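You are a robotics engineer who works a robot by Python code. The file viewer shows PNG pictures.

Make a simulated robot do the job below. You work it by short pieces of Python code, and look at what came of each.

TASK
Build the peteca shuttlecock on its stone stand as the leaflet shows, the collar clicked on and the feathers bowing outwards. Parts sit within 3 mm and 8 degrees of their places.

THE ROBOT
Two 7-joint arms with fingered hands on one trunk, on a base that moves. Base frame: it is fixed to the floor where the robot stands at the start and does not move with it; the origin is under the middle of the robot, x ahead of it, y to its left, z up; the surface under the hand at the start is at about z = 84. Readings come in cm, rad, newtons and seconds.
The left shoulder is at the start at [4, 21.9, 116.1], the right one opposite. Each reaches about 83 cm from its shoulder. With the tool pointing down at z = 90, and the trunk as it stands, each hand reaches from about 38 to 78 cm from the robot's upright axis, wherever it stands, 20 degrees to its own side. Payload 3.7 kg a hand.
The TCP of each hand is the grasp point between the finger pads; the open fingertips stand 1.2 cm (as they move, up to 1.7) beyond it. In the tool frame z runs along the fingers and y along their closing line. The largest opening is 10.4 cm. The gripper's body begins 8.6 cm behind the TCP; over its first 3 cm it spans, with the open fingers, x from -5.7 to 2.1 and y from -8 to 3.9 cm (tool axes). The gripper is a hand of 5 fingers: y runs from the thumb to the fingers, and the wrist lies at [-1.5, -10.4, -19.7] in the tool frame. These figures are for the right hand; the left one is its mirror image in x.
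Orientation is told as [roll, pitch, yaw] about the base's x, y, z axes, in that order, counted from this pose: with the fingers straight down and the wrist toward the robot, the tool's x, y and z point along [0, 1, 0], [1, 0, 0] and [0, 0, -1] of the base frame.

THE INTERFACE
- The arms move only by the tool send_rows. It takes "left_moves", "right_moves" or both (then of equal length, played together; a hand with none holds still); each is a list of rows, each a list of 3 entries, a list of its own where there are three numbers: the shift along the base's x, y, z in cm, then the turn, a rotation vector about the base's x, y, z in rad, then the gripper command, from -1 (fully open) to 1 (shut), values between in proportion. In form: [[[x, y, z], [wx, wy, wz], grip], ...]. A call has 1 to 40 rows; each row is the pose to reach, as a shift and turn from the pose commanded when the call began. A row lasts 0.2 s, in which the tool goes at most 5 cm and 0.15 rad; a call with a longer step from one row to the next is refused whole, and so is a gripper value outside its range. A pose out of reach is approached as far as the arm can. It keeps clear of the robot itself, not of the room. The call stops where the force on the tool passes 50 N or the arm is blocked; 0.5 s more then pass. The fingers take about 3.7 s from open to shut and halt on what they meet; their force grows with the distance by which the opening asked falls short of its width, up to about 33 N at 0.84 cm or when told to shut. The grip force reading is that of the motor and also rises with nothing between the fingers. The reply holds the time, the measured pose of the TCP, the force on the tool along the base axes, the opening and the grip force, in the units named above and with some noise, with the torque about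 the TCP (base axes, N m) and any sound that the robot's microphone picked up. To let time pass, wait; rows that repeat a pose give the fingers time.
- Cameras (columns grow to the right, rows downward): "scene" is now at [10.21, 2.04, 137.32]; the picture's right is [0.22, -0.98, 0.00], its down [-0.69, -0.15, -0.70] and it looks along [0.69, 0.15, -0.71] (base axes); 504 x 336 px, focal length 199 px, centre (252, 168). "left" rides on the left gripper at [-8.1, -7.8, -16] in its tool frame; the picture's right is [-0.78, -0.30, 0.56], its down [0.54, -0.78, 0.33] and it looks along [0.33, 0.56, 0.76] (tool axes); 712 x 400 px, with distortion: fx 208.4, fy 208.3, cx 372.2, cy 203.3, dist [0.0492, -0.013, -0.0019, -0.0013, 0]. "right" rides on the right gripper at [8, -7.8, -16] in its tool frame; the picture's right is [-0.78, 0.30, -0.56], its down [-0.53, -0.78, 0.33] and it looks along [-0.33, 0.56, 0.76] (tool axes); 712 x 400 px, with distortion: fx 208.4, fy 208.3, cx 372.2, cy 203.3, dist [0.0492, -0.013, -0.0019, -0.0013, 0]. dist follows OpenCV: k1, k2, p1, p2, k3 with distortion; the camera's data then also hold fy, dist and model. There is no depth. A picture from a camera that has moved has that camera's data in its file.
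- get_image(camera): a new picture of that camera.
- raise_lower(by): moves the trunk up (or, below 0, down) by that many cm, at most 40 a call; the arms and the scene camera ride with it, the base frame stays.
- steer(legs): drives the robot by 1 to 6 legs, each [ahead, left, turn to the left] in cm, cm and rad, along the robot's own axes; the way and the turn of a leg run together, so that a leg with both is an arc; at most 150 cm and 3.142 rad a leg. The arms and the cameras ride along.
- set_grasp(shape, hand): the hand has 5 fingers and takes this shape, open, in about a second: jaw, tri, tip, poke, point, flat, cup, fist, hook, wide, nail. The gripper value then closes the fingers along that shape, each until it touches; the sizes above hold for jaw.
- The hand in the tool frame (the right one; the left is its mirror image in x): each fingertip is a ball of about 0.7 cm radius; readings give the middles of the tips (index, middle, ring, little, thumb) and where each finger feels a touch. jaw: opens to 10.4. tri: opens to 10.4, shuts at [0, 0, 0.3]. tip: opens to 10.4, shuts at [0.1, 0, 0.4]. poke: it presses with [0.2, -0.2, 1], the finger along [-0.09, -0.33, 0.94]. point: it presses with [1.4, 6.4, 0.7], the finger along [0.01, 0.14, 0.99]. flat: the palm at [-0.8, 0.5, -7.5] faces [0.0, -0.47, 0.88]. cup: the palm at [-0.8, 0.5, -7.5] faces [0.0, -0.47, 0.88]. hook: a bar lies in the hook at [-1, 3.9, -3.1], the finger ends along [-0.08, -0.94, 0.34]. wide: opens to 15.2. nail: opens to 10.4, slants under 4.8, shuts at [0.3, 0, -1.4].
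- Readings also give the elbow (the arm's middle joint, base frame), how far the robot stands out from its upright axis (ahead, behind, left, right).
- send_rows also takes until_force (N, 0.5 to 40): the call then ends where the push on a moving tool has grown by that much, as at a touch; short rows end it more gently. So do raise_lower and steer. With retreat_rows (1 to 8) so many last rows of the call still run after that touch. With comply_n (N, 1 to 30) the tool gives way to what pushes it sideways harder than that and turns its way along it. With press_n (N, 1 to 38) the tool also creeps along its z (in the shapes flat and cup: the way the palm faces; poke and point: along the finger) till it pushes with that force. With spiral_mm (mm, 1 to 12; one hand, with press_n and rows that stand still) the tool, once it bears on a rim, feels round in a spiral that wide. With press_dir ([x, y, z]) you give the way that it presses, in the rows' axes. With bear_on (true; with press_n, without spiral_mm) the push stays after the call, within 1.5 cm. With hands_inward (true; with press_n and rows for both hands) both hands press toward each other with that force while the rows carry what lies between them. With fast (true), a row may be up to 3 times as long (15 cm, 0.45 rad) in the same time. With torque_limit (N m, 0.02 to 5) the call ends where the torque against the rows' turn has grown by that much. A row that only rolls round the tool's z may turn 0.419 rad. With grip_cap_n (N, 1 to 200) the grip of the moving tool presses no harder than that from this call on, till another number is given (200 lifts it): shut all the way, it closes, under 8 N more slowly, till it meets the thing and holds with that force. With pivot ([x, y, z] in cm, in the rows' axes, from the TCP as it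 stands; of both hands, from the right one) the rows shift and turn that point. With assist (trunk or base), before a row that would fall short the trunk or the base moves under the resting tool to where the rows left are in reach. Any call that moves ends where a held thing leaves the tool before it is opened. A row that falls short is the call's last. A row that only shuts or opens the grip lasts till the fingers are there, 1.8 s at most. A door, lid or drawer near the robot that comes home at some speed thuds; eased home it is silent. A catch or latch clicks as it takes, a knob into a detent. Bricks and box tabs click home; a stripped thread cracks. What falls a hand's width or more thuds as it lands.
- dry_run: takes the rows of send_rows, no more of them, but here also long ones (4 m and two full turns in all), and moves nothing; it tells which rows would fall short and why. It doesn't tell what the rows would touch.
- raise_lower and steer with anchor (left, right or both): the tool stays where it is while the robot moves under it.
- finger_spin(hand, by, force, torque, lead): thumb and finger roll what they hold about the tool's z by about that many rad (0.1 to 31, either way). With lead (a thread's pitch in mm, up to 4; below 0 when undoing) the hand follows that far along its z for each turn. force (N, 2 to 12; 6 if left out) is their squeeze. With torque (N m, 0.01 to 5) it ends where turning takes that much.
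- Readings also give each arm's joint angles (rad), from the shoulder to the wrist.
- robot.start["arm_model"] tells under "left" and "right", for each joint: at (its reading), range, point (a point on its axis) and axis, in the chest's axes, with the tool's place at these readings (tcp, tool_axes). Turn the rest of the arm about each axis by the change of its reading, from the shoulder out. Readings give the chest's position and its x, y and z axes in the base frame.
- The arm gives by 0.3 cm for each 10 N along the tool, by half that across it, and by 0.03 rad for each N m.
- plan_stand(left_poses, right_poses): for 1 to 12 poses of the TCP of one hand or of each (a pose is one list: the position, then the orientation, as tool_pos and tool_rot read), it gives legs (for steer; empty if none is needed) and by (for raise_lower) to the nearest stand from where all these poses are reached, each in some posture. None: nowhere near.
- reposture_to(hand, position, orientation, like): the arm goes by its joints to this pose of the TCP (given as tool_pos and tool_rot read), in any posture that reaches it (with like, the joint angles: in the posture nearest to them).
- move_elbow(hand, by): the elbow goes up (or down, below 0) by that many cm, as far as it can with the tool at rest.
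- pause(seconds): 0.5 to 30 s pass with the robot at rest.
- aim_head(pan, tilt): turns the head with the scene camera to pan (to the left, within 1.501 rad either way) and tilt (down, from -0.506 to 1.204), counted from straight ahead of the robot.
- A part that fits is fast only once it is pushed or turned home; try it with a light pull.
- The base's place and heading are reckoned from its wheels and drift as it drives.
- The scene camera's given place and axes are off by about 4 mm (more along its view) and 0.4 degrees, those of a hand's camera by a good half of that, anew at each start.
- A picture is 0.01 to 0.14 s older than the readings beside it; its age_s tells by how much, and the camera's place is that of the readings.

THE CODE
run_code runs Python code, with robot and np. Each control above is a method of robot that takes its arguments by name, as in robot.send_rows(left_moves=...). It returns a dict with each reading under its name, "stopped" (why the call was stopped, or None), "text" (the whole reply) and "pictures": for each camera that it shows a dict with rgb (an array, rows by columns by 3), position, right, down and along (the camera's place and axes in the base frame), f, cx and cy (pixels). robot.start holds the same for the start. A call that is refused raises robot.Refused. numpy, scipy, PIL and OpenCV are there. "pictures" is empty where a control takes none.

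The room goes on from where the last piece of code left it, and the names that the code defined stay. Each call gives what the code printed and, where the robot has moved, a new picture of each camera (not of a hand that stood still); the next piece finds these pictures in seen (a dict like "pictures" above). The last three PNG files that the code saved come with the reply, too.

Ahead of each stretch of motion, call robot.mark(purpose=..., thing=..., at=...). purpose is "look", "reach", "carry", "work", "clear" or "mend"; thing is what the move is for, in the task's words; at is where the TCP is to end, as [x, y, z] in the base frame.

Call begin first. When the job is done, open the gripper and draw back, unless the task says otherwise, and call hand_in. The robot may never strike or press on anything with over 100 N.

Request:
begin()

```text
The code runs in /workdir/runs/start0.
clock: 0.0
left_tool_pos: [38.4, 44.51, 110.59]
left_tool_rot: [-0.001, 0.002, -0.001]
left_ft_force: [-0.6, 0.2, 0.3]
left_torque: [0.03, 0.01, 0.0]
left_width: 10.36
left_grasp_force: 0.1
left_shape: jaw
left_fingertips: [[-0.6, 5.81, 0.26], [1.14, 5.88, 0.39], [2.75, 5.97, -0.04], [4.28, 5.77, -1.85], [-0.02, -5.89, 0.24]]
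left_joint angles: [0.218, 1.375, 0.469, 1.988, 1.421, -1.672, 0.325]
left_elbow: [7.02, 53.03, 111.47]
right_tool_pos: [42.67, 2.28, 109.28]
right_tool_rot: [-0.002, 0.002, -0.002]
right_ft_force: [0.0, -0.8, -0.4]
right_torque: [0.03, 0.02, -0.01]
right_width: 10.39
right_grasp_force: 0.1
right_shape: jaw
right_fingertips: [[0.58, 5.86, 0.32], [-0.98, 5.95, 0.44], [-2.79, 5.91, 0.06], [-4.22, 5.7, -1.91], [-0.06, -5.87, 0.26]]
right_joint angles: [1.874, 0.278, -1.436, 1.93, -1.869, 1.716, -1.532]
right_elbow: [33.46, -28.77, 125.61]
trunk travel left (down, up): [-39.8, 7.3]
robot x, y, heading: [-0.22, 0.08, 0.002]
stands out: [50.2, 34.5, 60.1, 34.1]
chest position: [0.12, 0.24, 115.95]
chest axes: [[1.0, 0.0, -0.0014], [0.0, 1.0, -0.002], [0.0014, 0.002, 1.0]]
head pan, tilt: [0.216, 0.787]
at 0 s; pictures: scene, right, left
```

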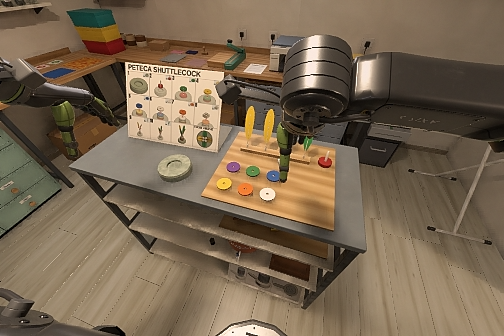

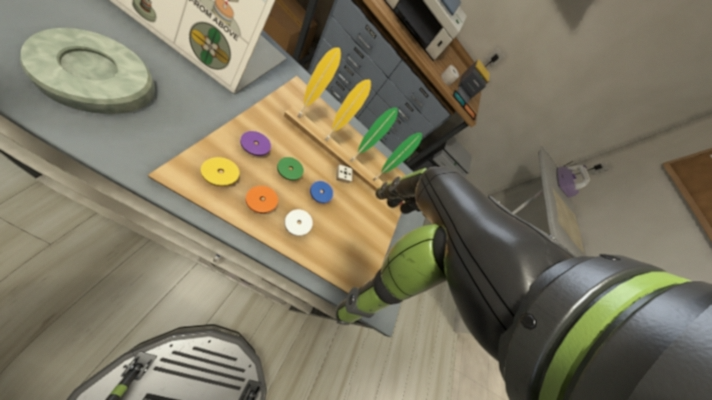

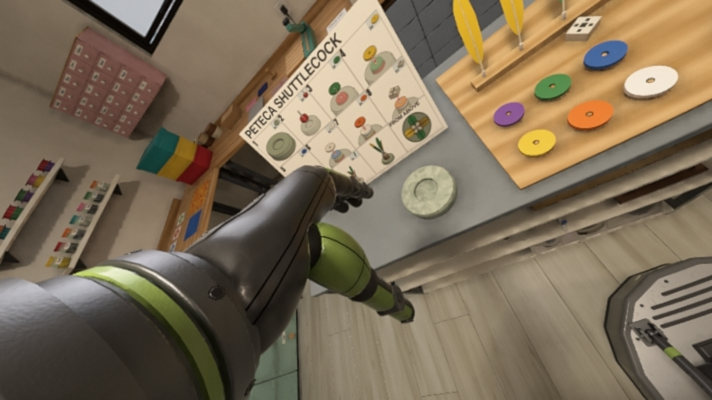

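```python
import numpy as np, cv2
from PIL import Image
print(robot.start.keys())
P=robot.start['pictures']
for k,v in P.items():
    print(k,{a:(b if a!='rgb' else b.shape) for a,b in v.items()})
def crop(p,box,s,name):
    im=Image.fromarray(p['rgb'] if isinstance(p,dict) else p).crop(box)
    im=im.resize((int(im.width*s),int(im.height*s)),Image.LANCZOS); im.save(name)
crop(P['scene'],(115,55,235,160),9,'a.png')
crop(P['left'],(230,0,460,200),5,'b.png')
crop(P['scene'],(150,95,350,235),6,'c.png')
print(robot.start['arm_model'])
```

```text
dict_keys(['stopped', 'text', 'clock', 'left_tool_pos', 'left_tool_rot', 'left_ft_force', 'left_torque', 'left_width', 'left_grasp_force', 'left_shape', 'left_fingertips', 'left_joint angles', 'left_elbow', 'right_tool_pos', 'right_tool_rot', 'right_ft_force', 'right_torque', 'right_width', 'right_grasp_force', 'right_shape', 'right_fingertips', 'right_joint angles', 'right_elbow', 'trunk travel left (down, up)', 'robot x, y, heading', 'stands out', 'chest position', 'chest axes', 'head pan, tilt', 'pictures', 'arm_model'])
scene {'position': array([ 10.21,   2.04, 137.32]), 'right': array([ 0.2152, -0.9766,  0.0017]), 'down': array([-0.6932, -0.1539, -0.7041]), 'along': array([ 0.6878,  0.1503, -0.7101]), 'f': 199.0, 'cx': 252.0, 'cy': 168.0, 'age_s': 0.048, 'rgb': (336, 504, 3)}
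right {'position': array([ 34.77,  10.27, 125.18]), 'right': array([ 0.2966, -0.7763,  0.5562]), 'down': array([-0.7759, -0.5355, -0.3335]), 'along': array([ 0.5568, -0.3326, -0.7611]), 'f': 208.4, 'cx': 372.2, 'cy': 203.3, 'fy': 208.3, 'dist': array([ 0.0492, -0.013 , -0.0019, -0.0013,  0.    ]), 'model': 'radial', 'age_s': 0.047, 'rgb': (400, 712, 3)}
left {'position': array([ 30.58,  36.52, 126.71]), 'right': array([-0.2975, -0.7766, -0.5551]), 'down': array([-0.7777,  0.5345, -0.331 ]), 'along': array([ 0.5538,  0.3333, -0.763 ]), 'f': 208.4, 'cx': 372.2, 'cy': 203.3, 'fy': 208.3, 'dist': array([ 0.0492, -0.013 , -0.0019, -0.0013,  0.    ]), 'model': 'radial', 'age_s': 0.048, 'rgb': (400, 712, 3)}
{'left': {'at': [0.21782, 1.37584, 0.46897, 1.98828, 1.42105, -1.67272, 0.32446], 'range': [[-1.15192, 2.96706], [-0.40143, 2.56563], [-2.56563, 2.56563], [0.03491, 2.51327], [-2.86234, 2.86234], [-2.00713, 2.00713], [-3.00197, 3.00197]], 'point': [[3.84, 14.83, 0.09], [3.84, 21.68, 0.11], [4.24, 31.02, -1.67], [6.72, 52.98, -4.57], [13.9, 51.86, 1.68], [27.65, 45.5, 14.6], [30.97, 45.52, 10.21]], 'axis': [[0.0, -1.0, -0.002], [0.9761, -0.0004, 0.2175], [-0.0421, -0.9815, 0.187], [0.6316, -0.1712, -0.7562], [-0.6906, 0.3191, -0.649], [-0.2542, -0.9472, -0.1952], [-0.6033, -0.0025, 0.7975]], 'slides': [False, False, False, False, False, False, False], 'tcp': [38.13, 44.07, -5.11], 'tool_axes': [[0.0, 1.0, 0.0031], [1.0, 0.0, 0.0018], [0.0018, 0.0031, -1.0]]}, 'right': {'at': [1.87431, 0.27803, -1.43728, 1.93051, -1.86995, 1.71479, -1.53205], 'range': [[-1.15192, 2.96706], [-0.40143, 2.56563], [-2.56563, 2.56563], [0.03491, 2.51327], [-2.86234, 2.86234], [-2.00713, 2.00713], [-3.00197, 3.00197]], 'point': [[3.84, -15.3, 0.03], [3.84, -22.15, 0.02], [12.57, -24.77, 2.76], [33.37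, -28.97, 9.58], [34.14, -19.55, 11.16], [31.8, 0.13, 13.07], [35.13, 0.15, 8.69]], 'axis': [[0.0, -1.0, -0.002], [0.3002, 0.0019, -0.9539], [0.9173, -0.275, 0.2881], [-0.3324, -0.1299, 0.9342], [-0.1175, 0.9885, 0.0957], [-0.7962, -0.0362, -0.6039], [0.6042, 0.0037, -0.7968]], 'slides': [False, False, False, False, False, False, False], 'tcp': [42.31, 1.72, -6.62], 'tool_axes': [[-0.0002, 1.0, 0.0046], [1.0, 0.0002, 0.003], [0.003, 0.0046, -1.0]]}}
at 0 s; pictures: a.png, b.png, c.png
```

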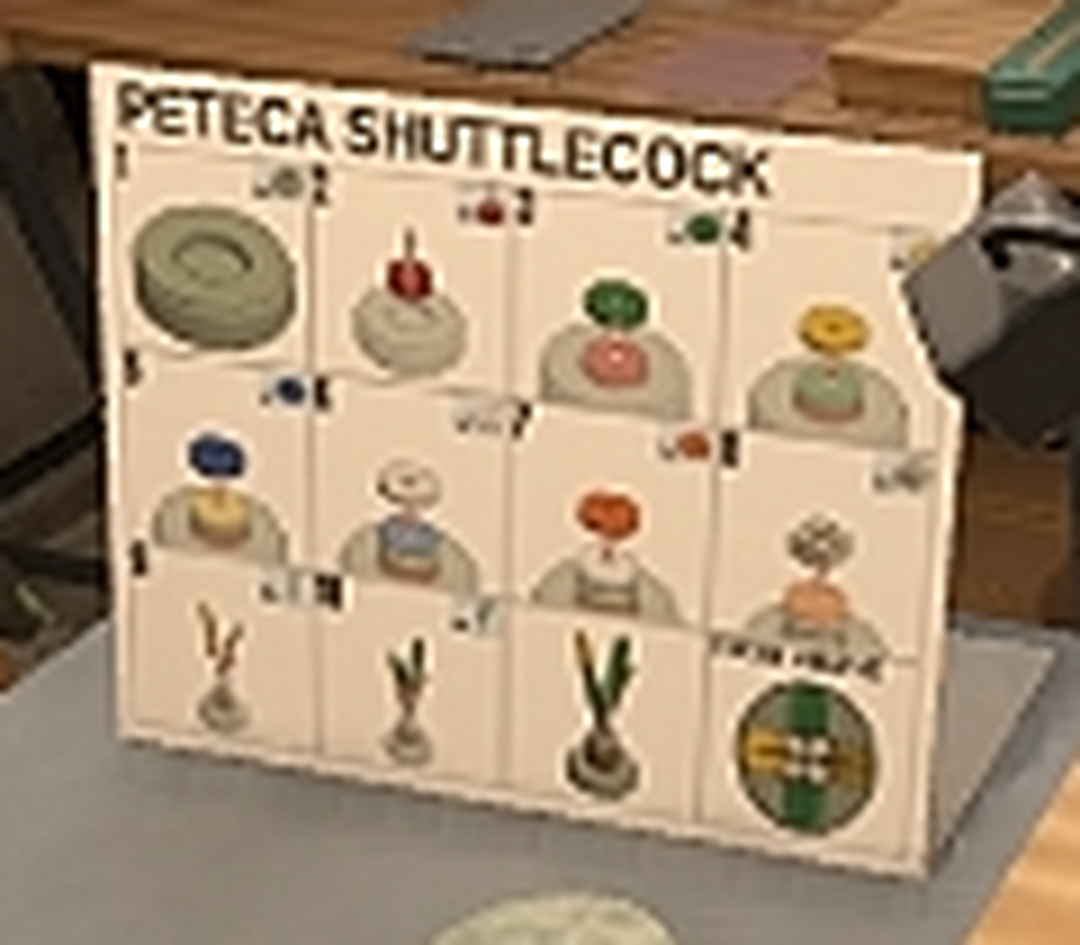

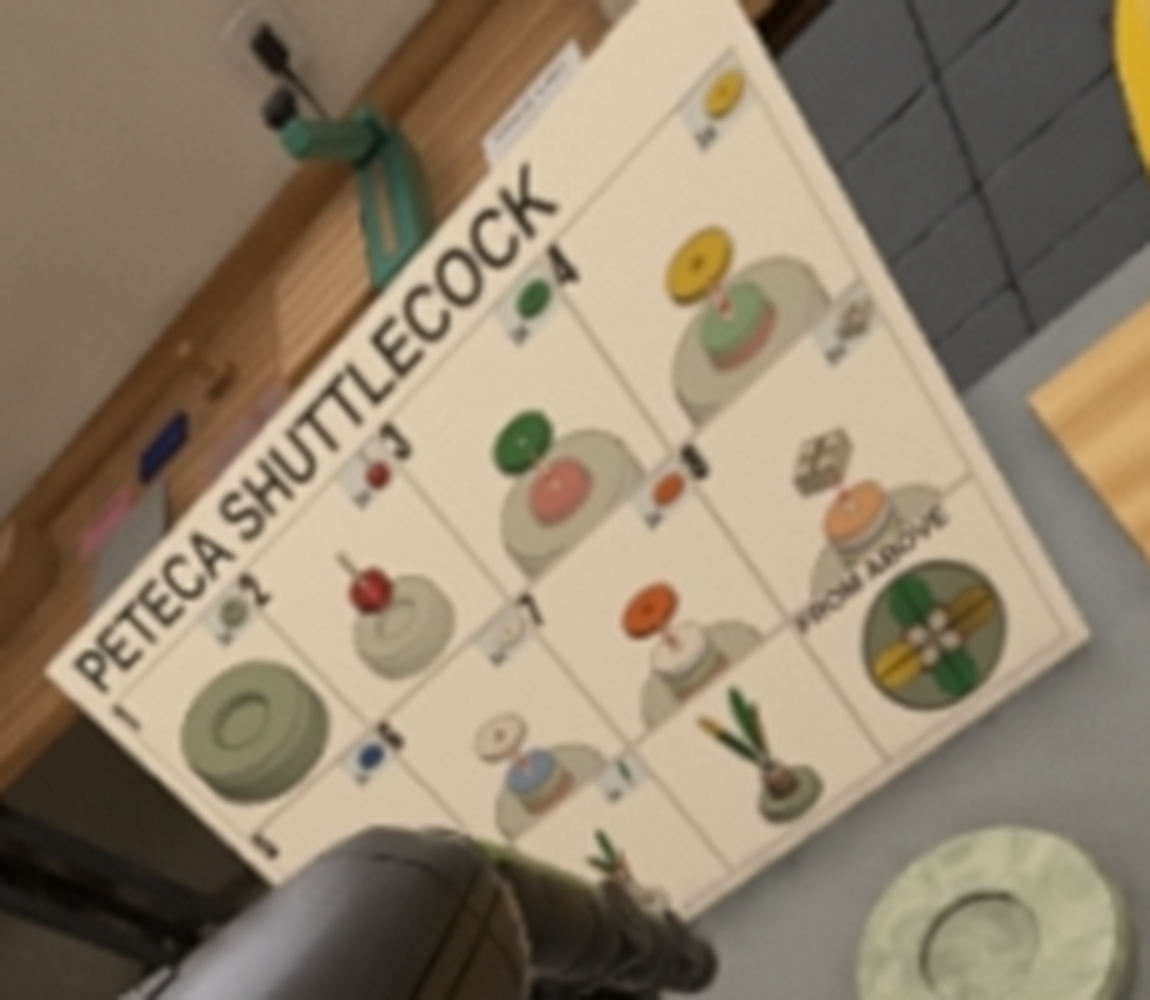

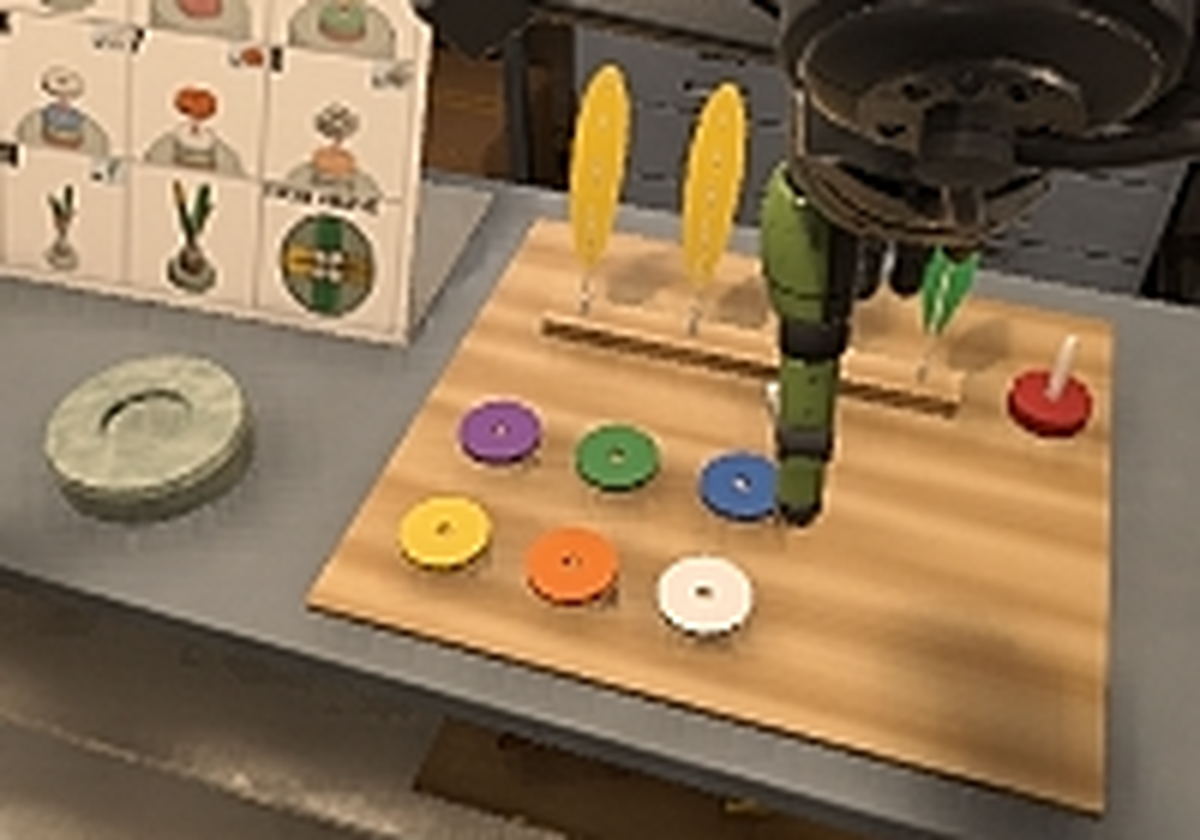

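```python
def avg(cam,n=8):
    ims=[];p=None
    for i in range(n):
        r=robot.get_image(camera=cam); p=r['pictures'][cam]; ims.append(p['rgb'].astype(float))
    q=dict(p); q['rgb']=np.clip(np.mean(ims,0)+.5,0,255).astype(np.uint8); return q
A0={c:avg(c) for c in ['scene','left','right']}
crop(A0['right'],(180,30,440,250),4.5,'a.png')
crop(A0['left'],(430,0,712,200),4.5,'b.png')
crop(A0['right'],(0,0,290,130),4.5,'c.png')
print(robot.get_image(camera='scene')['text'])
```

```text
taken
at 0 s; pictures: a.png, b.png, c.png
```

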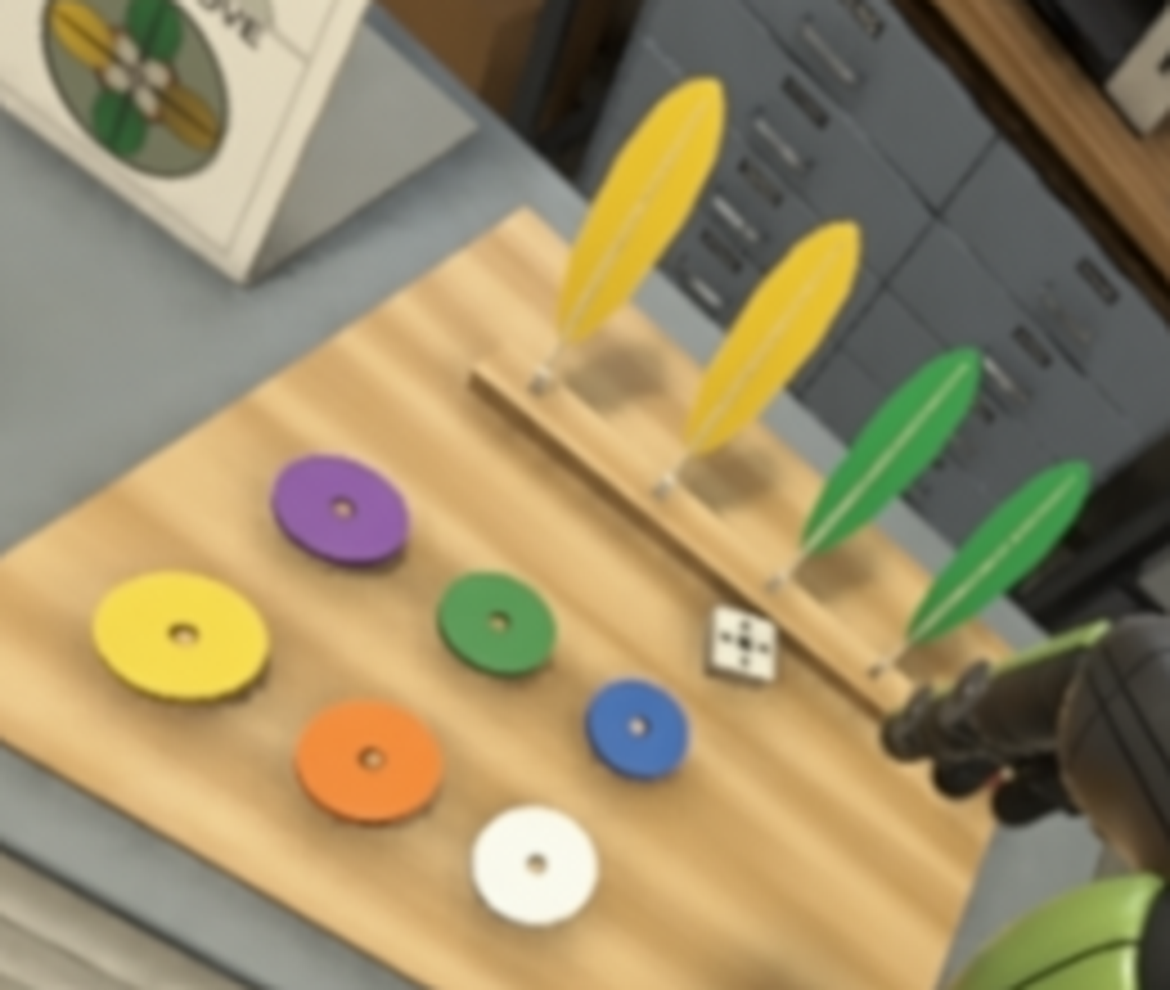

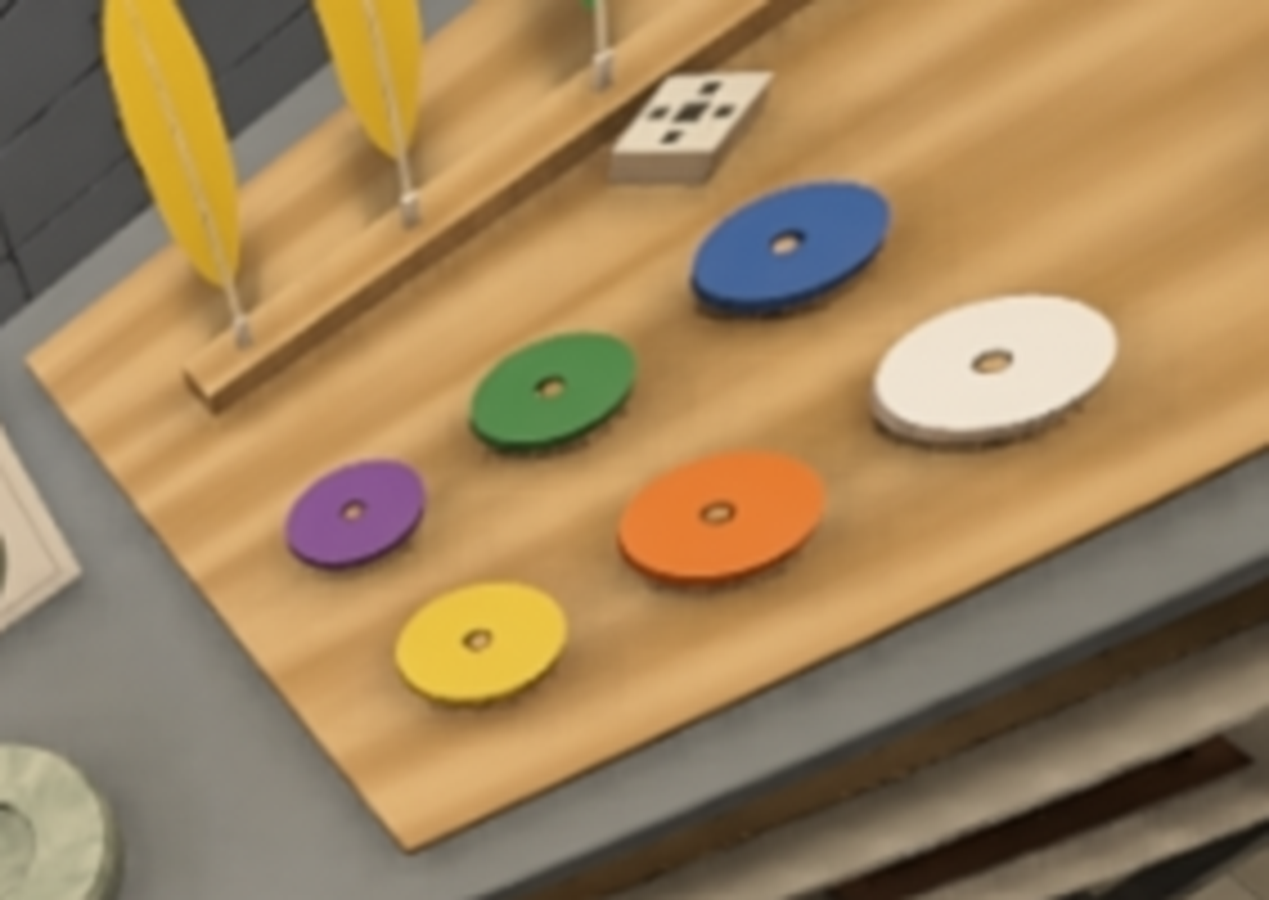

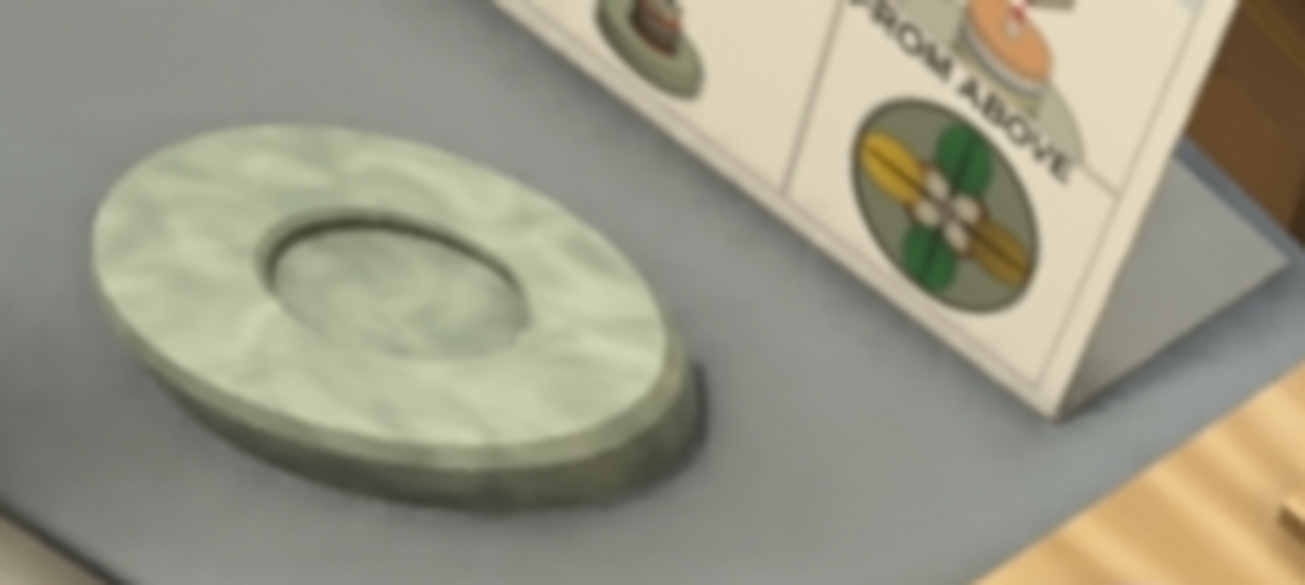

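```python
np.set_printoptions(precision=2,suppress=True,linewidth=150)
def KD(p):
    K=np.array([[p['f'],0,p['cx']],[0,p.get('fy',p['f']),p['cy']],[0,0,1.]]); D=np.array(p.get('dist',np.zeros(5)),float); return K,D
def Rc(p):
    M=np.array([p['right'],p['down'],p['along']],float); u,s,vt=np.linalg.svd(M); return u@vt
def ray(p,uv):
    K,D=KD(p); x=cv2.undistortPointsIter(np.array(uv,float).reshape(-1,1,2),K,D,None,None,(3,50,1e-9)).reshape(-1,2)
    d=np.c_[x,np.ones(len(x))]@Rc(p); d/=np.linalg.norm(d,axis=1)[:,None]
    return d[0] if np.ndim(uv)==1 else d
def proj(p,X):
    K,D=KD(p); Y=(np.array(X,float).reshape(-1,3)-p['position'])@Rc(p).T
    uv=cv2.projectPoints(Y,np.zeros(3),np.zeros(3),K,D)[0].reshape(-1,2)
    return uv[0] if np.ndim(X)==1 else uv
def onz(p,uv,z):
    d=ray(p,uv); t=(z-p['position'][2])/d[...,2]; return p['position']+d*np.asarray(t)[...,None]
def tri(obs):
    A=np.zeros((3,3));b=np.zeros(3)
    for p,uv in obs:
        d=ray(p,uv);M=np.eye(3)-np.outer(d,d);A+=M;b+=M@p['position']
    X=np.linalg.solve(A,b)
    return X,[np.round(proj(p,X)-uv,1) for p,uv in obs]
def cp(box,s,xy): return np.array([box[0]+xy[0]/s-0.5,box[1]+xy[1]/s-0.5])
R_=lambda x,y:(A0['right'],cp((180,30),4.5,(x,y)))
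L_=lambda x,y:(A0['left'],cp((430,0),4.5,(x,y)))
S_=lambda x,y:(A0['scene'],cp((150,95),6,(x,y)))
pts={'purple':[R_(343,508),L_(353,511),S_(500,429)],
'green':[R_(499,621),L_(551,387),S_(617,456)],
'blue':[R_(638,726),L_(787,242),S_(741,484)],
'yellow':[R_(183,634),L_(478,639),S_(445,528)],
'orange':[R_(372,759),L_(718,513),S_(571,561)],
'white':[R_(536,863),L_(992,361),S_(704,592)],
'collar':[R_(744,642),L_(692,112)],
'f1':[R_(538,388),L_(243,345),S_(584,312)],
'f2':[R_(661,493),L_(410,222),S_(693,334)],
'f3':[R_(773,587),L_(603,85)],
'f4':[R_(876,672),S_(921,380)],
'f1tip':[R_(714,80),S_(612,64)],
'f2tip':[R_(852,224),S_(730,83)],
'board_nl':[L_(410,850),S_(307,603)],
'board_fl':[R_(526,206),L_(27,357),S_(535,220)],
'rackcorner':[R_(472,370),L_(212,397),S_(542,315)],
}
for k,o in pts.items(): print(k,*tri(o))
def ortho(p,c,z,half,s,name=None):
    # top view: up=+x, left=+y
    n=int(2*half*s); g=(np.arange(n)+.5)/s-half
    Y,X=np.meshgrid(c[1]-g,c[0]-g)
    uv=proj(p,np.c_[X.ravel(),Y.ravel(),np.full(X.size,z)]).astype(np.float32).reshape(n,n,2)
    im=cv2.remap(p['rgb'],uv[...,0],uv[...,1],cv2.INTER_CUBIC)
    if name: Image.fromarray(im).save(name)
    return im
```

```text
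purple [59.85 20.22 85.54] [array([0.2, 0.6]), array([-0.3, -0.3]), array([-0.2, -0. ])]
green [59.35 12.72 85.47] [array([0.2, 0.9]), array([-0.5,  0.1]), array([-0.2, -0.3])]
blue [58.72  5.07 85.44] [array([0.3, 0.7]), array([-0.6,  0.4]), array([-0.2, -0.3])]
yellow [51.29 20.95 85.73] [array([0.2, 0.5]), array([-0.3, -0.3]), array([-0.2,  0. ])]
orange [50.65 13.39 85.61] [array([0.1, 0.6]), array([-0.5, -0.1]), array([-0.1, -0.1])]
white [50.2   5.87 85.58] [array([0.3, 0.7]), array([-0.8,  0.3]), array([-0.2, -0.2])]
collar [66.16  2.75 86.16] [array([-0.2,  0.4]), array([-0.3, -0.4])]
f1 [72.19 17.8  85.51] [array([-0.3,  1. ]), array([-0.5, -0.4]), array([-0.1, -0.2])]
f2 [71.61 10.16 85.51] [array([0. , 0.9]), array([-0.4,  0.1]), array([-0.1, -0.4])]
f3 [70.74  2.71 85.87] [array([-0.3,  0.5]), array([-0.4, -0.6])]
f4 [71.43 -5.29 84.55] [array([-0.7,  0.3]), array([ 0.3, -0.4])]
f1tip [84.29 18.54 97.35] [array([ 0.3, -0.2]), array([-0.1,  0.2])]
f2tip [80.68  9.92 98.95] [array([ 0., -0.]), array([-0.,  0.])]
board_nl [45.68 27.2  84.15] [array([-0. , -0.2]), array([-0.1,  0.1])]
board_fl [83.7  24.38 84.37] [array([-0.5,  0.9]), array([-0.3, -0.2]), array([ 0.1, -0.4])]
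rackcorner [70.39 20.37 85.89] [array([0.2, 0.2]), array([-0.3, -0.9]), array([-0.3,  0.4])]
at 0 s; pictures: none, as the robot has not moved
```

```python
ims=[ortho(A0[c],(60,12),85.55,18,20) for c in ['scene','left','right']]
Image.fromarray(np.hstack(ims[1:])).save('a.png')
ims=[ortho(A0[c],(57,42),86.5,10,22) for c in ['scene','left','right']]
Image.fromarray(np.hstack(ims)).save('b.png')
crop(A0['scene'],(230,95,345,180),10,'c.png')
```

```text
at 0 s; pictures: a.png, b.png, c.png
```

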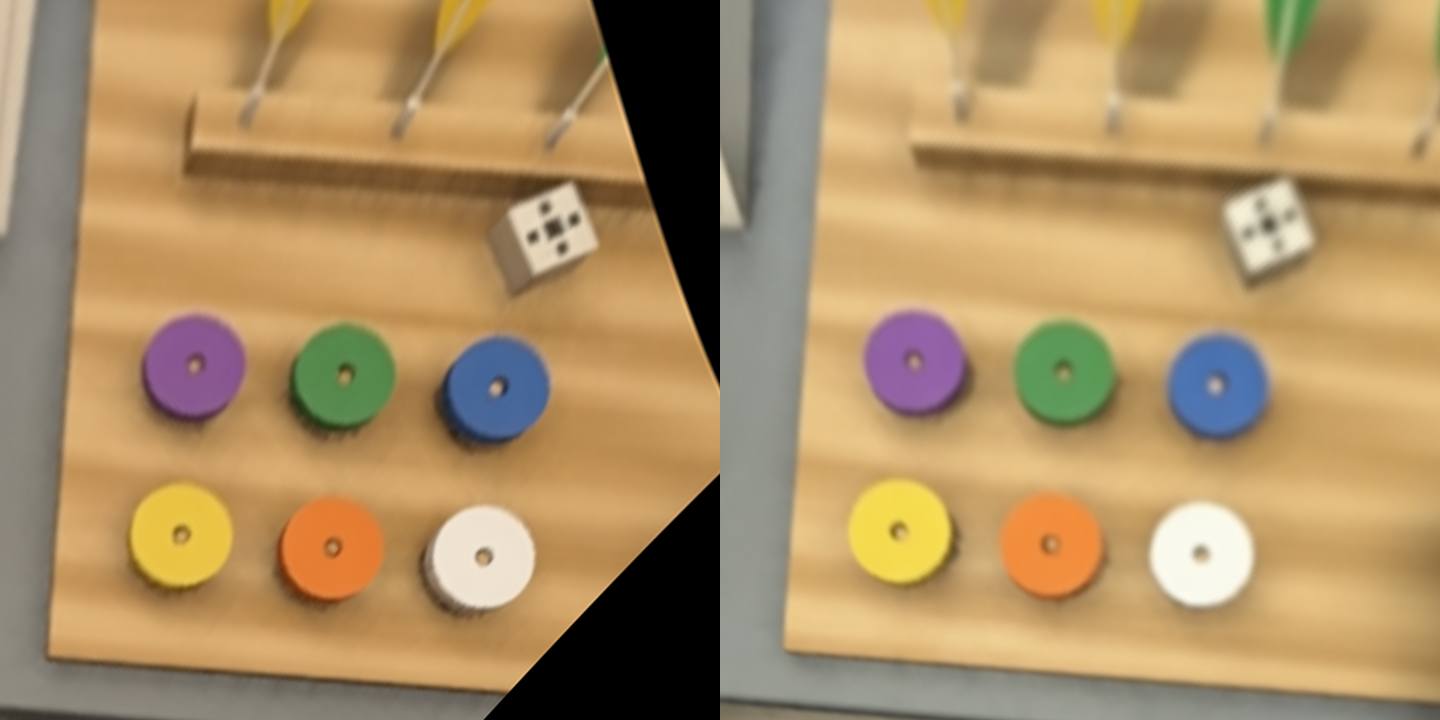

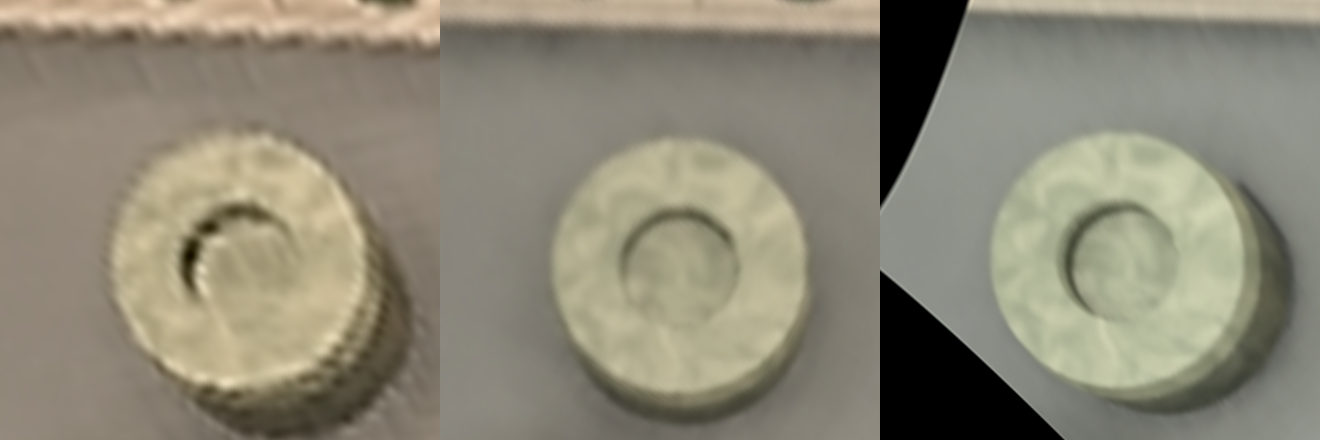

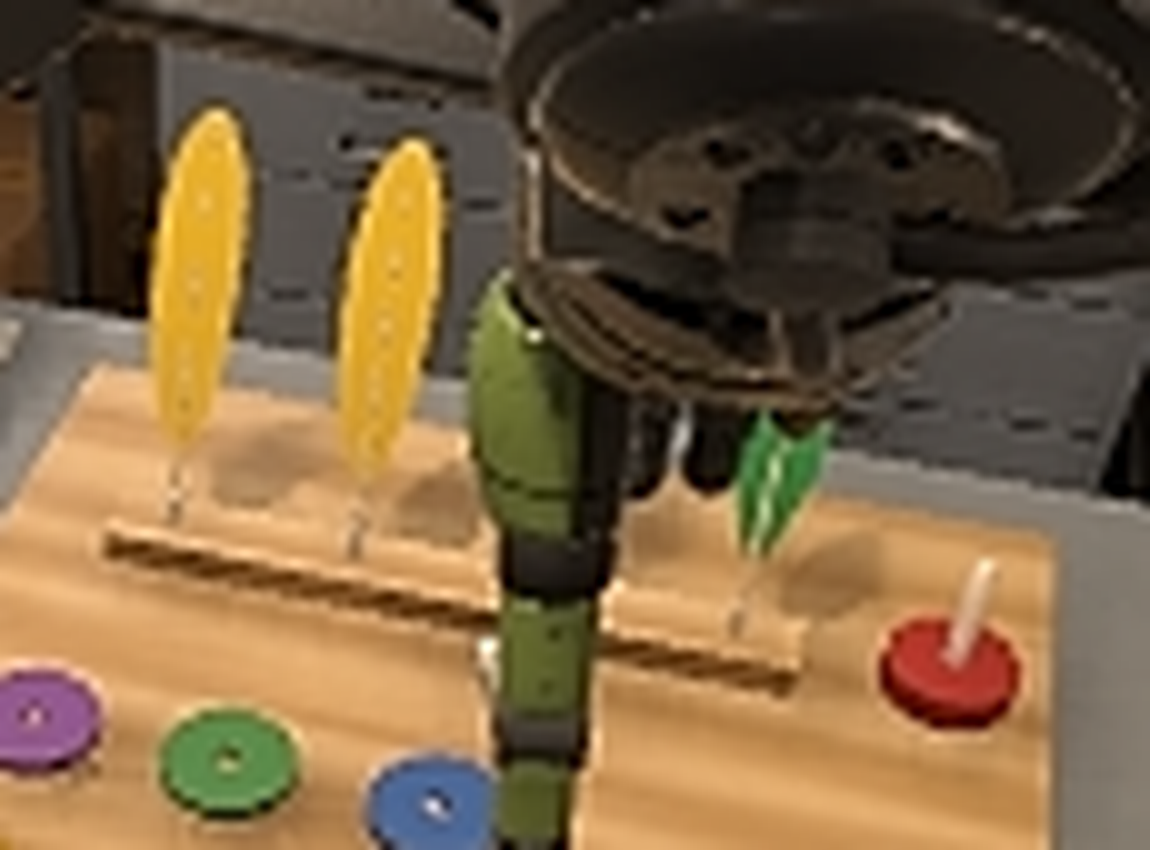

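```python
from scipy.spatial.transform import Rotation as Ro
def planeview(p,o,ex,ey,xr,yr,s):
    xs=np.arange(xr[0],xr[1],1/s)+.5/s; ys=np.arange(yr[1],yr[0],-1/s)-.5/s
    U,V=np.meshgrid(xs,ys); X=np.array(o)+U[...,None]*np.array(ex)+V[...,None]*np.array(ey)
    uv=proj(p,X.reshape(-1,3)).astype(np.float32).reshape(*U.shape,2)
    im=cv2.remap(p['rgb'],uv[...,0],uv[...,1],cv2.INTER_CUBIC).copy()
    for x in range(int(np.ceil(xr[0])),int(xr[1])+1):
        for y in range(int(np.ceil(yr[0])),int(yr[1])+1):
            cv2.circle(im,(int((x-xr[0])*s),int((yr[1]-y)*s)),2 if (x%5==0 and y%5==0) else 1,(255,0,0) if (x%5==0 and y%5==0) else (0,0,255),-1)
    return im
a=np.radians(-4.3); ex=np.array([np.cos(a),np.sin(a),0])
ims=[planeview(A0['left'],(72.1,17.8,85.55),ex,(0,0,1),(-4,12),(-2,19),28),
planeview(A0['right'],(70.35,-4.95,85.55),ex,(0,0,1),(-4,12),(-2,19),28),
planeview(A0['scene'],(72.1,17.8,85.55),ex,(0,0,1),(-4,12),(-2,19),28)]
Image.fromarray(np.hstack(ims)).save('a.png')
print(onz(A0['scene'],cp((230,95),10,(951,660)),85.4), onz(A0['scene'],(252,320),25),onz(A0['scene'],(252,320),15))
print('table edge',onz(A0['scene'],(70,166),84),onz(A0['scene'],(366,250),84),onz(A0['scene'],(358,149),84))
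print('leaflet',onz(A0['scene'],cp((115,55),9,(120,738)),84),onz(A0['scene'],cp((115,55),9,(922,878)),84))
print(tri([(A0['scene'],cp((115,55),9,(90,63))),(A0['left'],cp((230,0),5,(45,668)))]))
# leaflet rectified
o=onz(A0['left'],cp((230,0),5,(1090,635)),84);print(o)
```

```text
[ 70.46 -13.18  85.4 ] [24.46  4.99 25.  ] [25.73  5.25 15.  ]
table edge [47.9  81.12 84.  ] [ 38.25 -23.17  84.  ] [ 82.35 -27.46  84.  ]
leaflet [69.19 71.75 84.  ] [67.73 29.33 84.  ]
(array([ 84.99,  71.73, 110.05]), [array([0.1, 0.3]), array([-0.5, -0.3])])
[67.67 29.48 84.  ]
at 0 s; pictures: a.png
```

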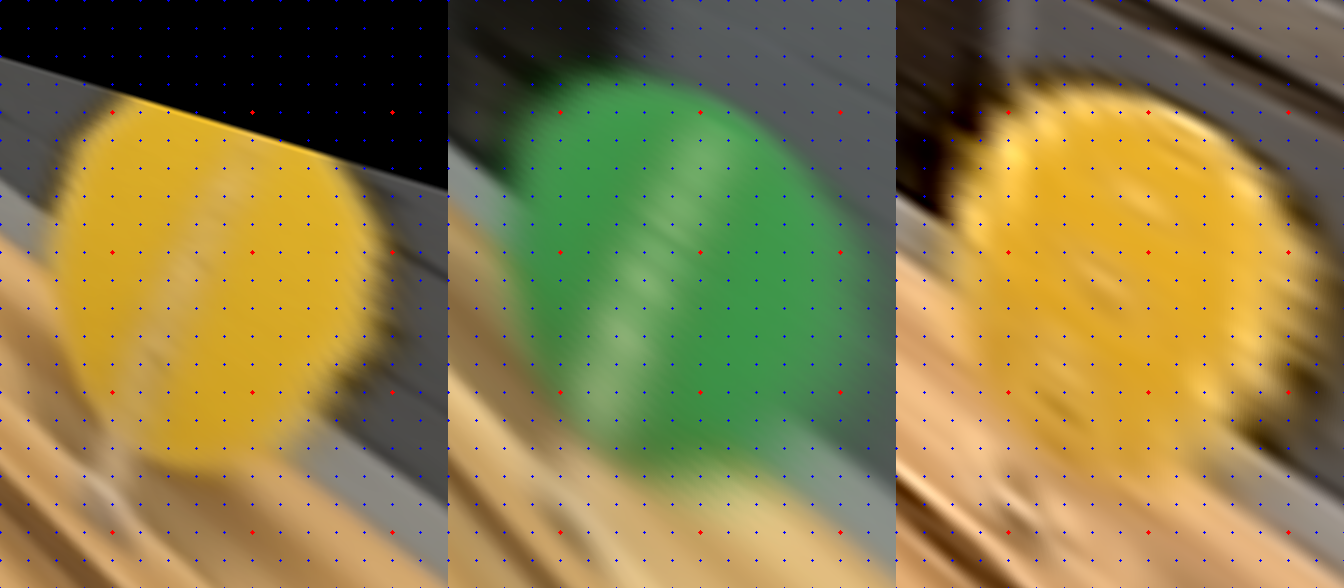

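```python
from scipy.optimize import least_squares
R0=np.array([[0,1,0],[1,0,0],[0,0,-1.]]).T
def RR(rpy): return Ro.from_euler('xyz',rpy).as_matrix()@R0
def RPY(R): return Ro.from_matrix(R@R0.T).as_euler('xyz')
S=dict(robot.start); G={'left':-1.,'right':-1.}
def upd(r):
    for k,v in r.items():
        if k!='pictures': S[k]=v
    return r
def pose(h): return np.array(S[h+'_tool_pos'],float),RR(S[h+'_tool_rot'])
def gw(w): return float(np.clip(1-w/5.2,-1,1))
def show(h,r=None):
    print('stopped',S.get('stopped'),'| t',S['clock'])
    for k in ['tool_pos','tool_rot','ft_force','torque','width','grasp_force','fingertips','joint angles']: print('  ',h,k,S[h+'_'+k])
    for l in S['text'].split('\n'):
        if any(w in l.lower() for w in ['sound','touch','click','thud','short','mean','heard']): print('  >>',l)
from scipy.interpolate import CubicSpline, PchipInterpolator
def path_rows(h,wps,v=3.5,w=0.11,n=None,g=None,start=None,gfrac=1.0):
    """wps: list of (pos,R or None); smooth path through them, eased at both ends"""
    p0,Ra=start if start is not None else pose(h)
    Ps=[p0];Rs=[Ra]
    for p,R in wps: Ps.append(np.array(p,float));Rs.append(Rs[-1] if R is None else R)
    rv=[Ro.from_matrix(Rs[i+1]@Rs[i].T).as_rotvec() for i in range(len(wps))]
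    d=[max(np.linalg.norm(Ps[i+1]-Ps[i])/v,np.linalg.norm(rv[i])/w,1e-3) for i in range(len(wps))]
    T=np.r_[0,np.cumsum(d)]; f=PchipInterpolator(T,np.array(Ps))
    if n is None: n=int(np.ceil(T[-1]+1.5))
    k=np.arange(n); wt=np.minimum(1,np.minimum(k+1,n-k)/2.5); s=np.cumsum(wt)/wt.sum()*T[-1]
    g=G[h] if g is None else g
    rows=[]
    for j,t in enumerate(s):
        i=min(np.searchsorted(T,t-1e-9)-1,len(d)-1); i=max(i,0)
        R=Ro.from_rotvec(rv[i]*(t-T[i])/d[i]).as_matrix()@Rs[i]
        rows.append([list(map(float,f(t)-p0)),list(map(float,Ro.from_matrix(R@Ra.T).as_rotvec())),float(g)])
    return rows
def send(h,rows,**kw):
    r=upd(robot.send_rows(**{h+'_moves':rows},**kw)); G[h]=rows[-1][2]; return r
def go(h,wps,v=3.5,w=0.11,g=None,n=None,**kw): return send(h,path_rows(h,wps,v,w,n,g),**kw)
AM=robot.start['arm_model']
def fk(h,q):
    m=AM[h]; R=np.eye(3);t=np.zeros(3);pts=[]
    for i in range(7):
        p=np.array(m['point'][i]);a=np.array(m['axis'][i]);a=a/np.linalg.norm(a)
        pts.append(R@p+t)
        Ri=Ro.from_rotvec(a*(q[i]-m['at'][i])).as_matrix()
        t=t+R@(p-Ri@p);R=R@Ri
    return R@np.array(m['tcp'])+t,R@np.array(m['tool_axes']).T,np.array(pts)
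def ik(h,p,R,q0,chest,yaw=0,reg=0.02):
    C=Ro.from_euler('z',yaw).as_matrix(); pc=C.T@(np.array(p)-chest);Rt=C.T@R
    rg=np.array(AM[h]['range']);q0=np.clip(q0,rg[:,0]+.051,rg[:,1]-.051)
    def f(q):
        a,b,_=fk(h,q); return np.r_[a-pc,20*Ro.from_matrix(b@Rt.T).as_rotvec(),reg*(q-q0)]
    s=least_squares(f,q0,bounds=(rg[:,0]+.05,rg[:,1]-.05),max_nfev=60)
    return s.x,np.linalg.norm(s.fun[:6]),fk(h,s.x)[2]@C.T+chest
rows=path_rows('right',[((69.5,-13.2,97),RR([0,0,0])),((70.5,-13.2,85.5),None)])
print(len(rows)); print(robot.dry_run(right_moves=rows)['text'])
print(ik('right',(70.5,-13.2,85.5),RR([0,0,0]),S['right_joint angles'],np.array(S['chest position'])))
```

```text
15
every row is in reach
right fingertips at the last pose, as now bent (base frame): [[76.1, -12.8, 85.3], [76.2, -14.5, 85.2], [76.2, -16.2, 85.6], [76.0, -17.7, 87.5], [64.4, -13.4, 85.3]]
(array([ 1.41,  0.27, -1.64,  0.82, -2.04,  0.86, -2.38]), np.float64(9.252728296067181e-05), array([[  3.96, -15.06, 115.98],
       [  3.96, -21.91, 115.97],
       [ 13.02, -24.41, 114.48],
       [ 34.66, -28.31, 110.81],
       [ 43.5 , -25.11, 108.97],
       [ 60.05, -14.69, 105.23],
       [ 63.37, -14.7 , 100.84]]))
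at 0 s; pictures: scene
```

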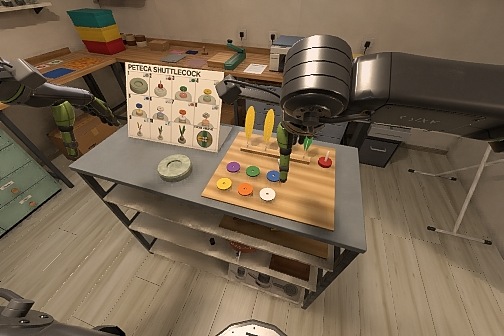

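```python
robot.mark(purpose='reach',thing='red base with its pin',at=[70.5,-13.2,85.4])
upd(robot.set_grasp(shape='tri',hand='right'))
r=go('right',[((58,-8.5,104),RR([0,0,0])),((70.3,-13.2,94.5),None)],g=gw(7.4)); show('right')
A1={c:avg(c) for c in ['scene','right']}
crop(A1['right'],(150,20,500,330),3.6,'a.png')
```

```text
stopped None | t 4.5
   right tool_pos [70.09, -13.32, 94.57]
   right tool_rot [0.001, -0.004, 0.002]
   right ft_force [-0.4, 0.3, 0.8]
   right torque [0.0, 0.03, -0.02]
   right width 7.62
   right grasp_force 0.0
   right fingertips [[0.76, 4.39, 0.43], [-0.93, 4.39, 0.44], [-2.52, -0.66, -5.51], [-3.6, -0.87, -6.28], [0.02, -4.5, 0.24]]
   right joint angles [1.536, 0.346, -1.566, 0.979, -2.021, 1.038, -2.384]
at 5 s; pictures: scene, right, a.png
```

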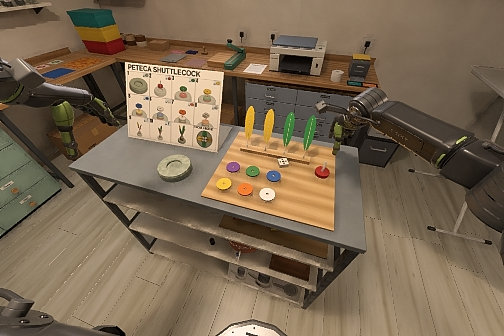

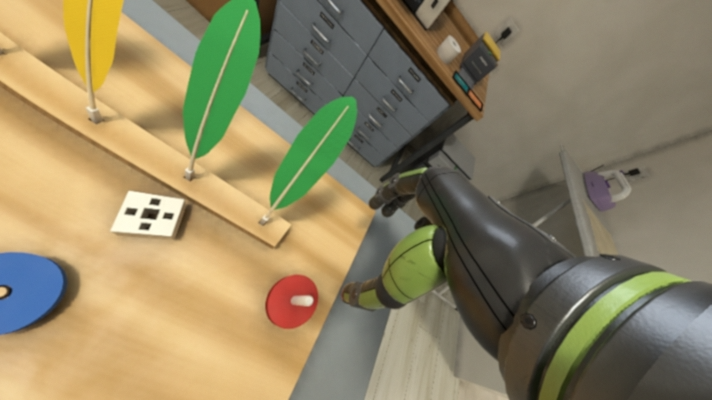

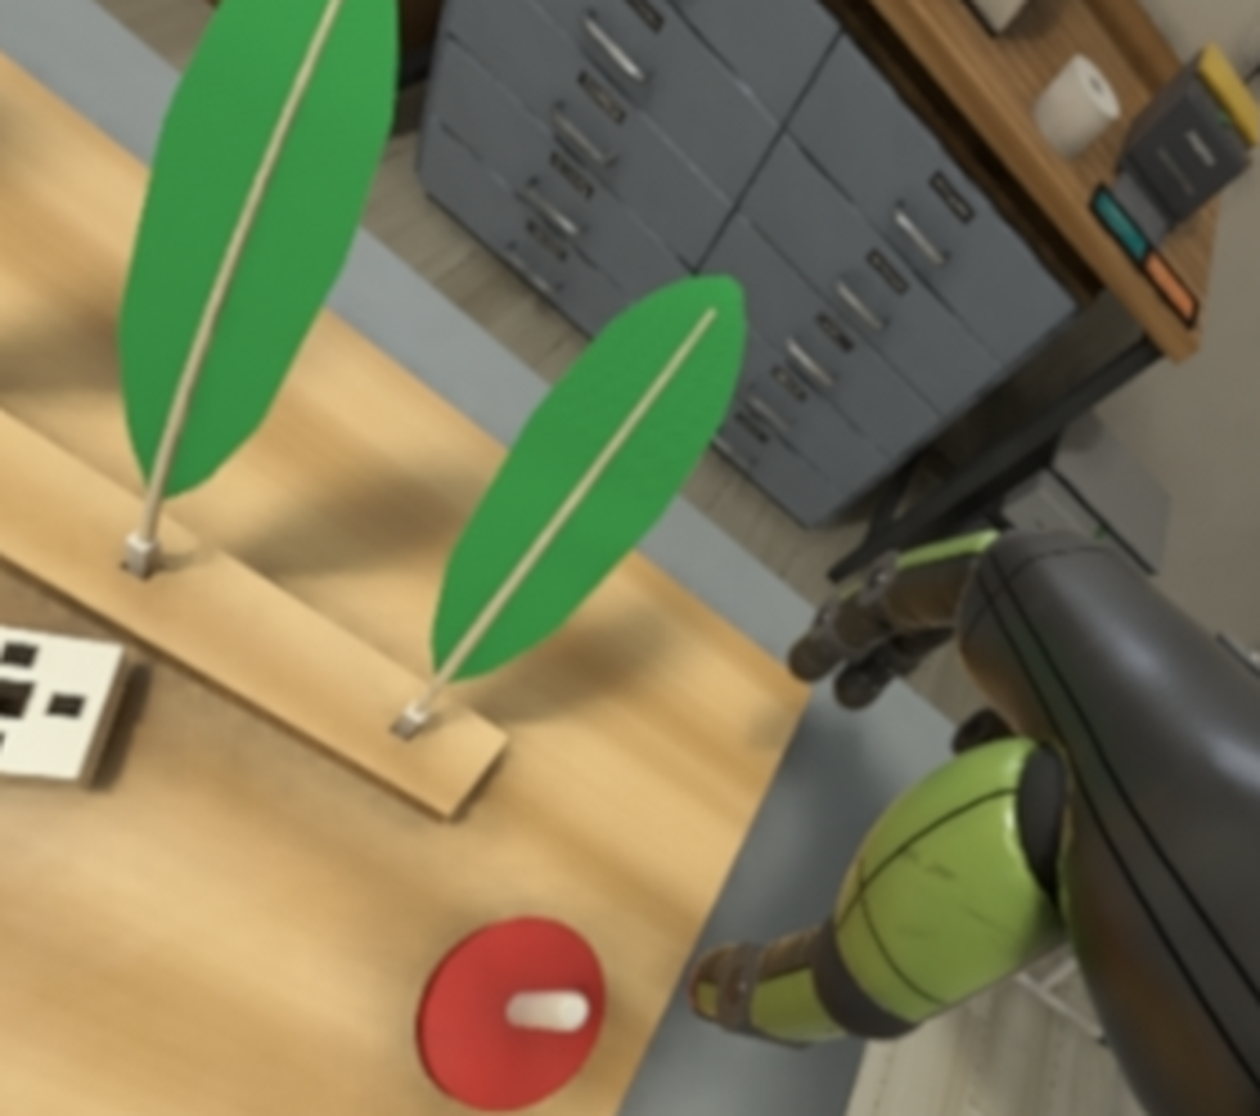

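```python
def tiles(items,s,name,cols=None):
    ims=[np.array(Image.fromarray(p['rgb']).crop(b).resize((int((b[2]-b[0])*s),int((b[3]-b[1])*s)),Image.BICUBIC)) for p,b in items]
    Image.fromarray(np.hstack(ims)).save(name)
p=A1['right']
tiles([(p,(70,85,120,135)),(p,(165,145,215,195)),(p,(240,190,290,240))],9,'a.png')
tiles([(p,(105,175,195,255)),(p,(255,260,335,340))],8,'b.png')
crop(A1['scene'],(230,95,345,185),10,'c.png')
R1=lambda x,y:(A1['right'],cp((150,20),3.6,(x,y)))
print('f4 rachis end',*tri([R1(713,313),R_(1075,478)]))
print('f4 tip',*tri([R1(733,278),R_(1086,464)]))
print('f3 rachis end',*tri([(p,(246.5,10)),R_(966,366)]))
print('f4 hole',*tri([R1(406,728),R_(876,672)]))
print('f3 hole',*tri([R1(139,568),R_(773,587)]))
print('collar',*tri([(p,(150,213.3)),R_(744,642),L_(692,112)]))
print('blue',*tri([(p,(4,291.5)),R_(638,726),L_(787,242)]))
```

```text
f4 rachis end [ 75.78  -5.32 100.17] [array([ 0. , -0.1]), array([-0.,  0.])]
f4 tip [ 76.15  -5.26 100.86] [array([ 0.2, -0.4]), array([-0.1,  0.1])]
f3 rachis end [ 76.13   2.3  100.37] [array([ 0. , -0.2]), array([-0.,  0.])]
f4 hole [69.7  -4.75 86.59] [array([-0.5, -1.2]), array([0.2, 0.5])]
f3 hole [70.29  2.71 86.41] [array([-0.5, -1.7]), array([0.1, 0.6])]
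collar [66.2   2.66 86.05] [array([-0.5, -1.5]), array([-0. ,  0.7]), array([-0.1, -0.3])]
blue [58.59  5.12 85.64] [array([-1.1, -2.3]), array([0.2, 0.7]), array([ 0.1, -0.1])]
at 5 s; pictures: a.png, b.png, c.png
```

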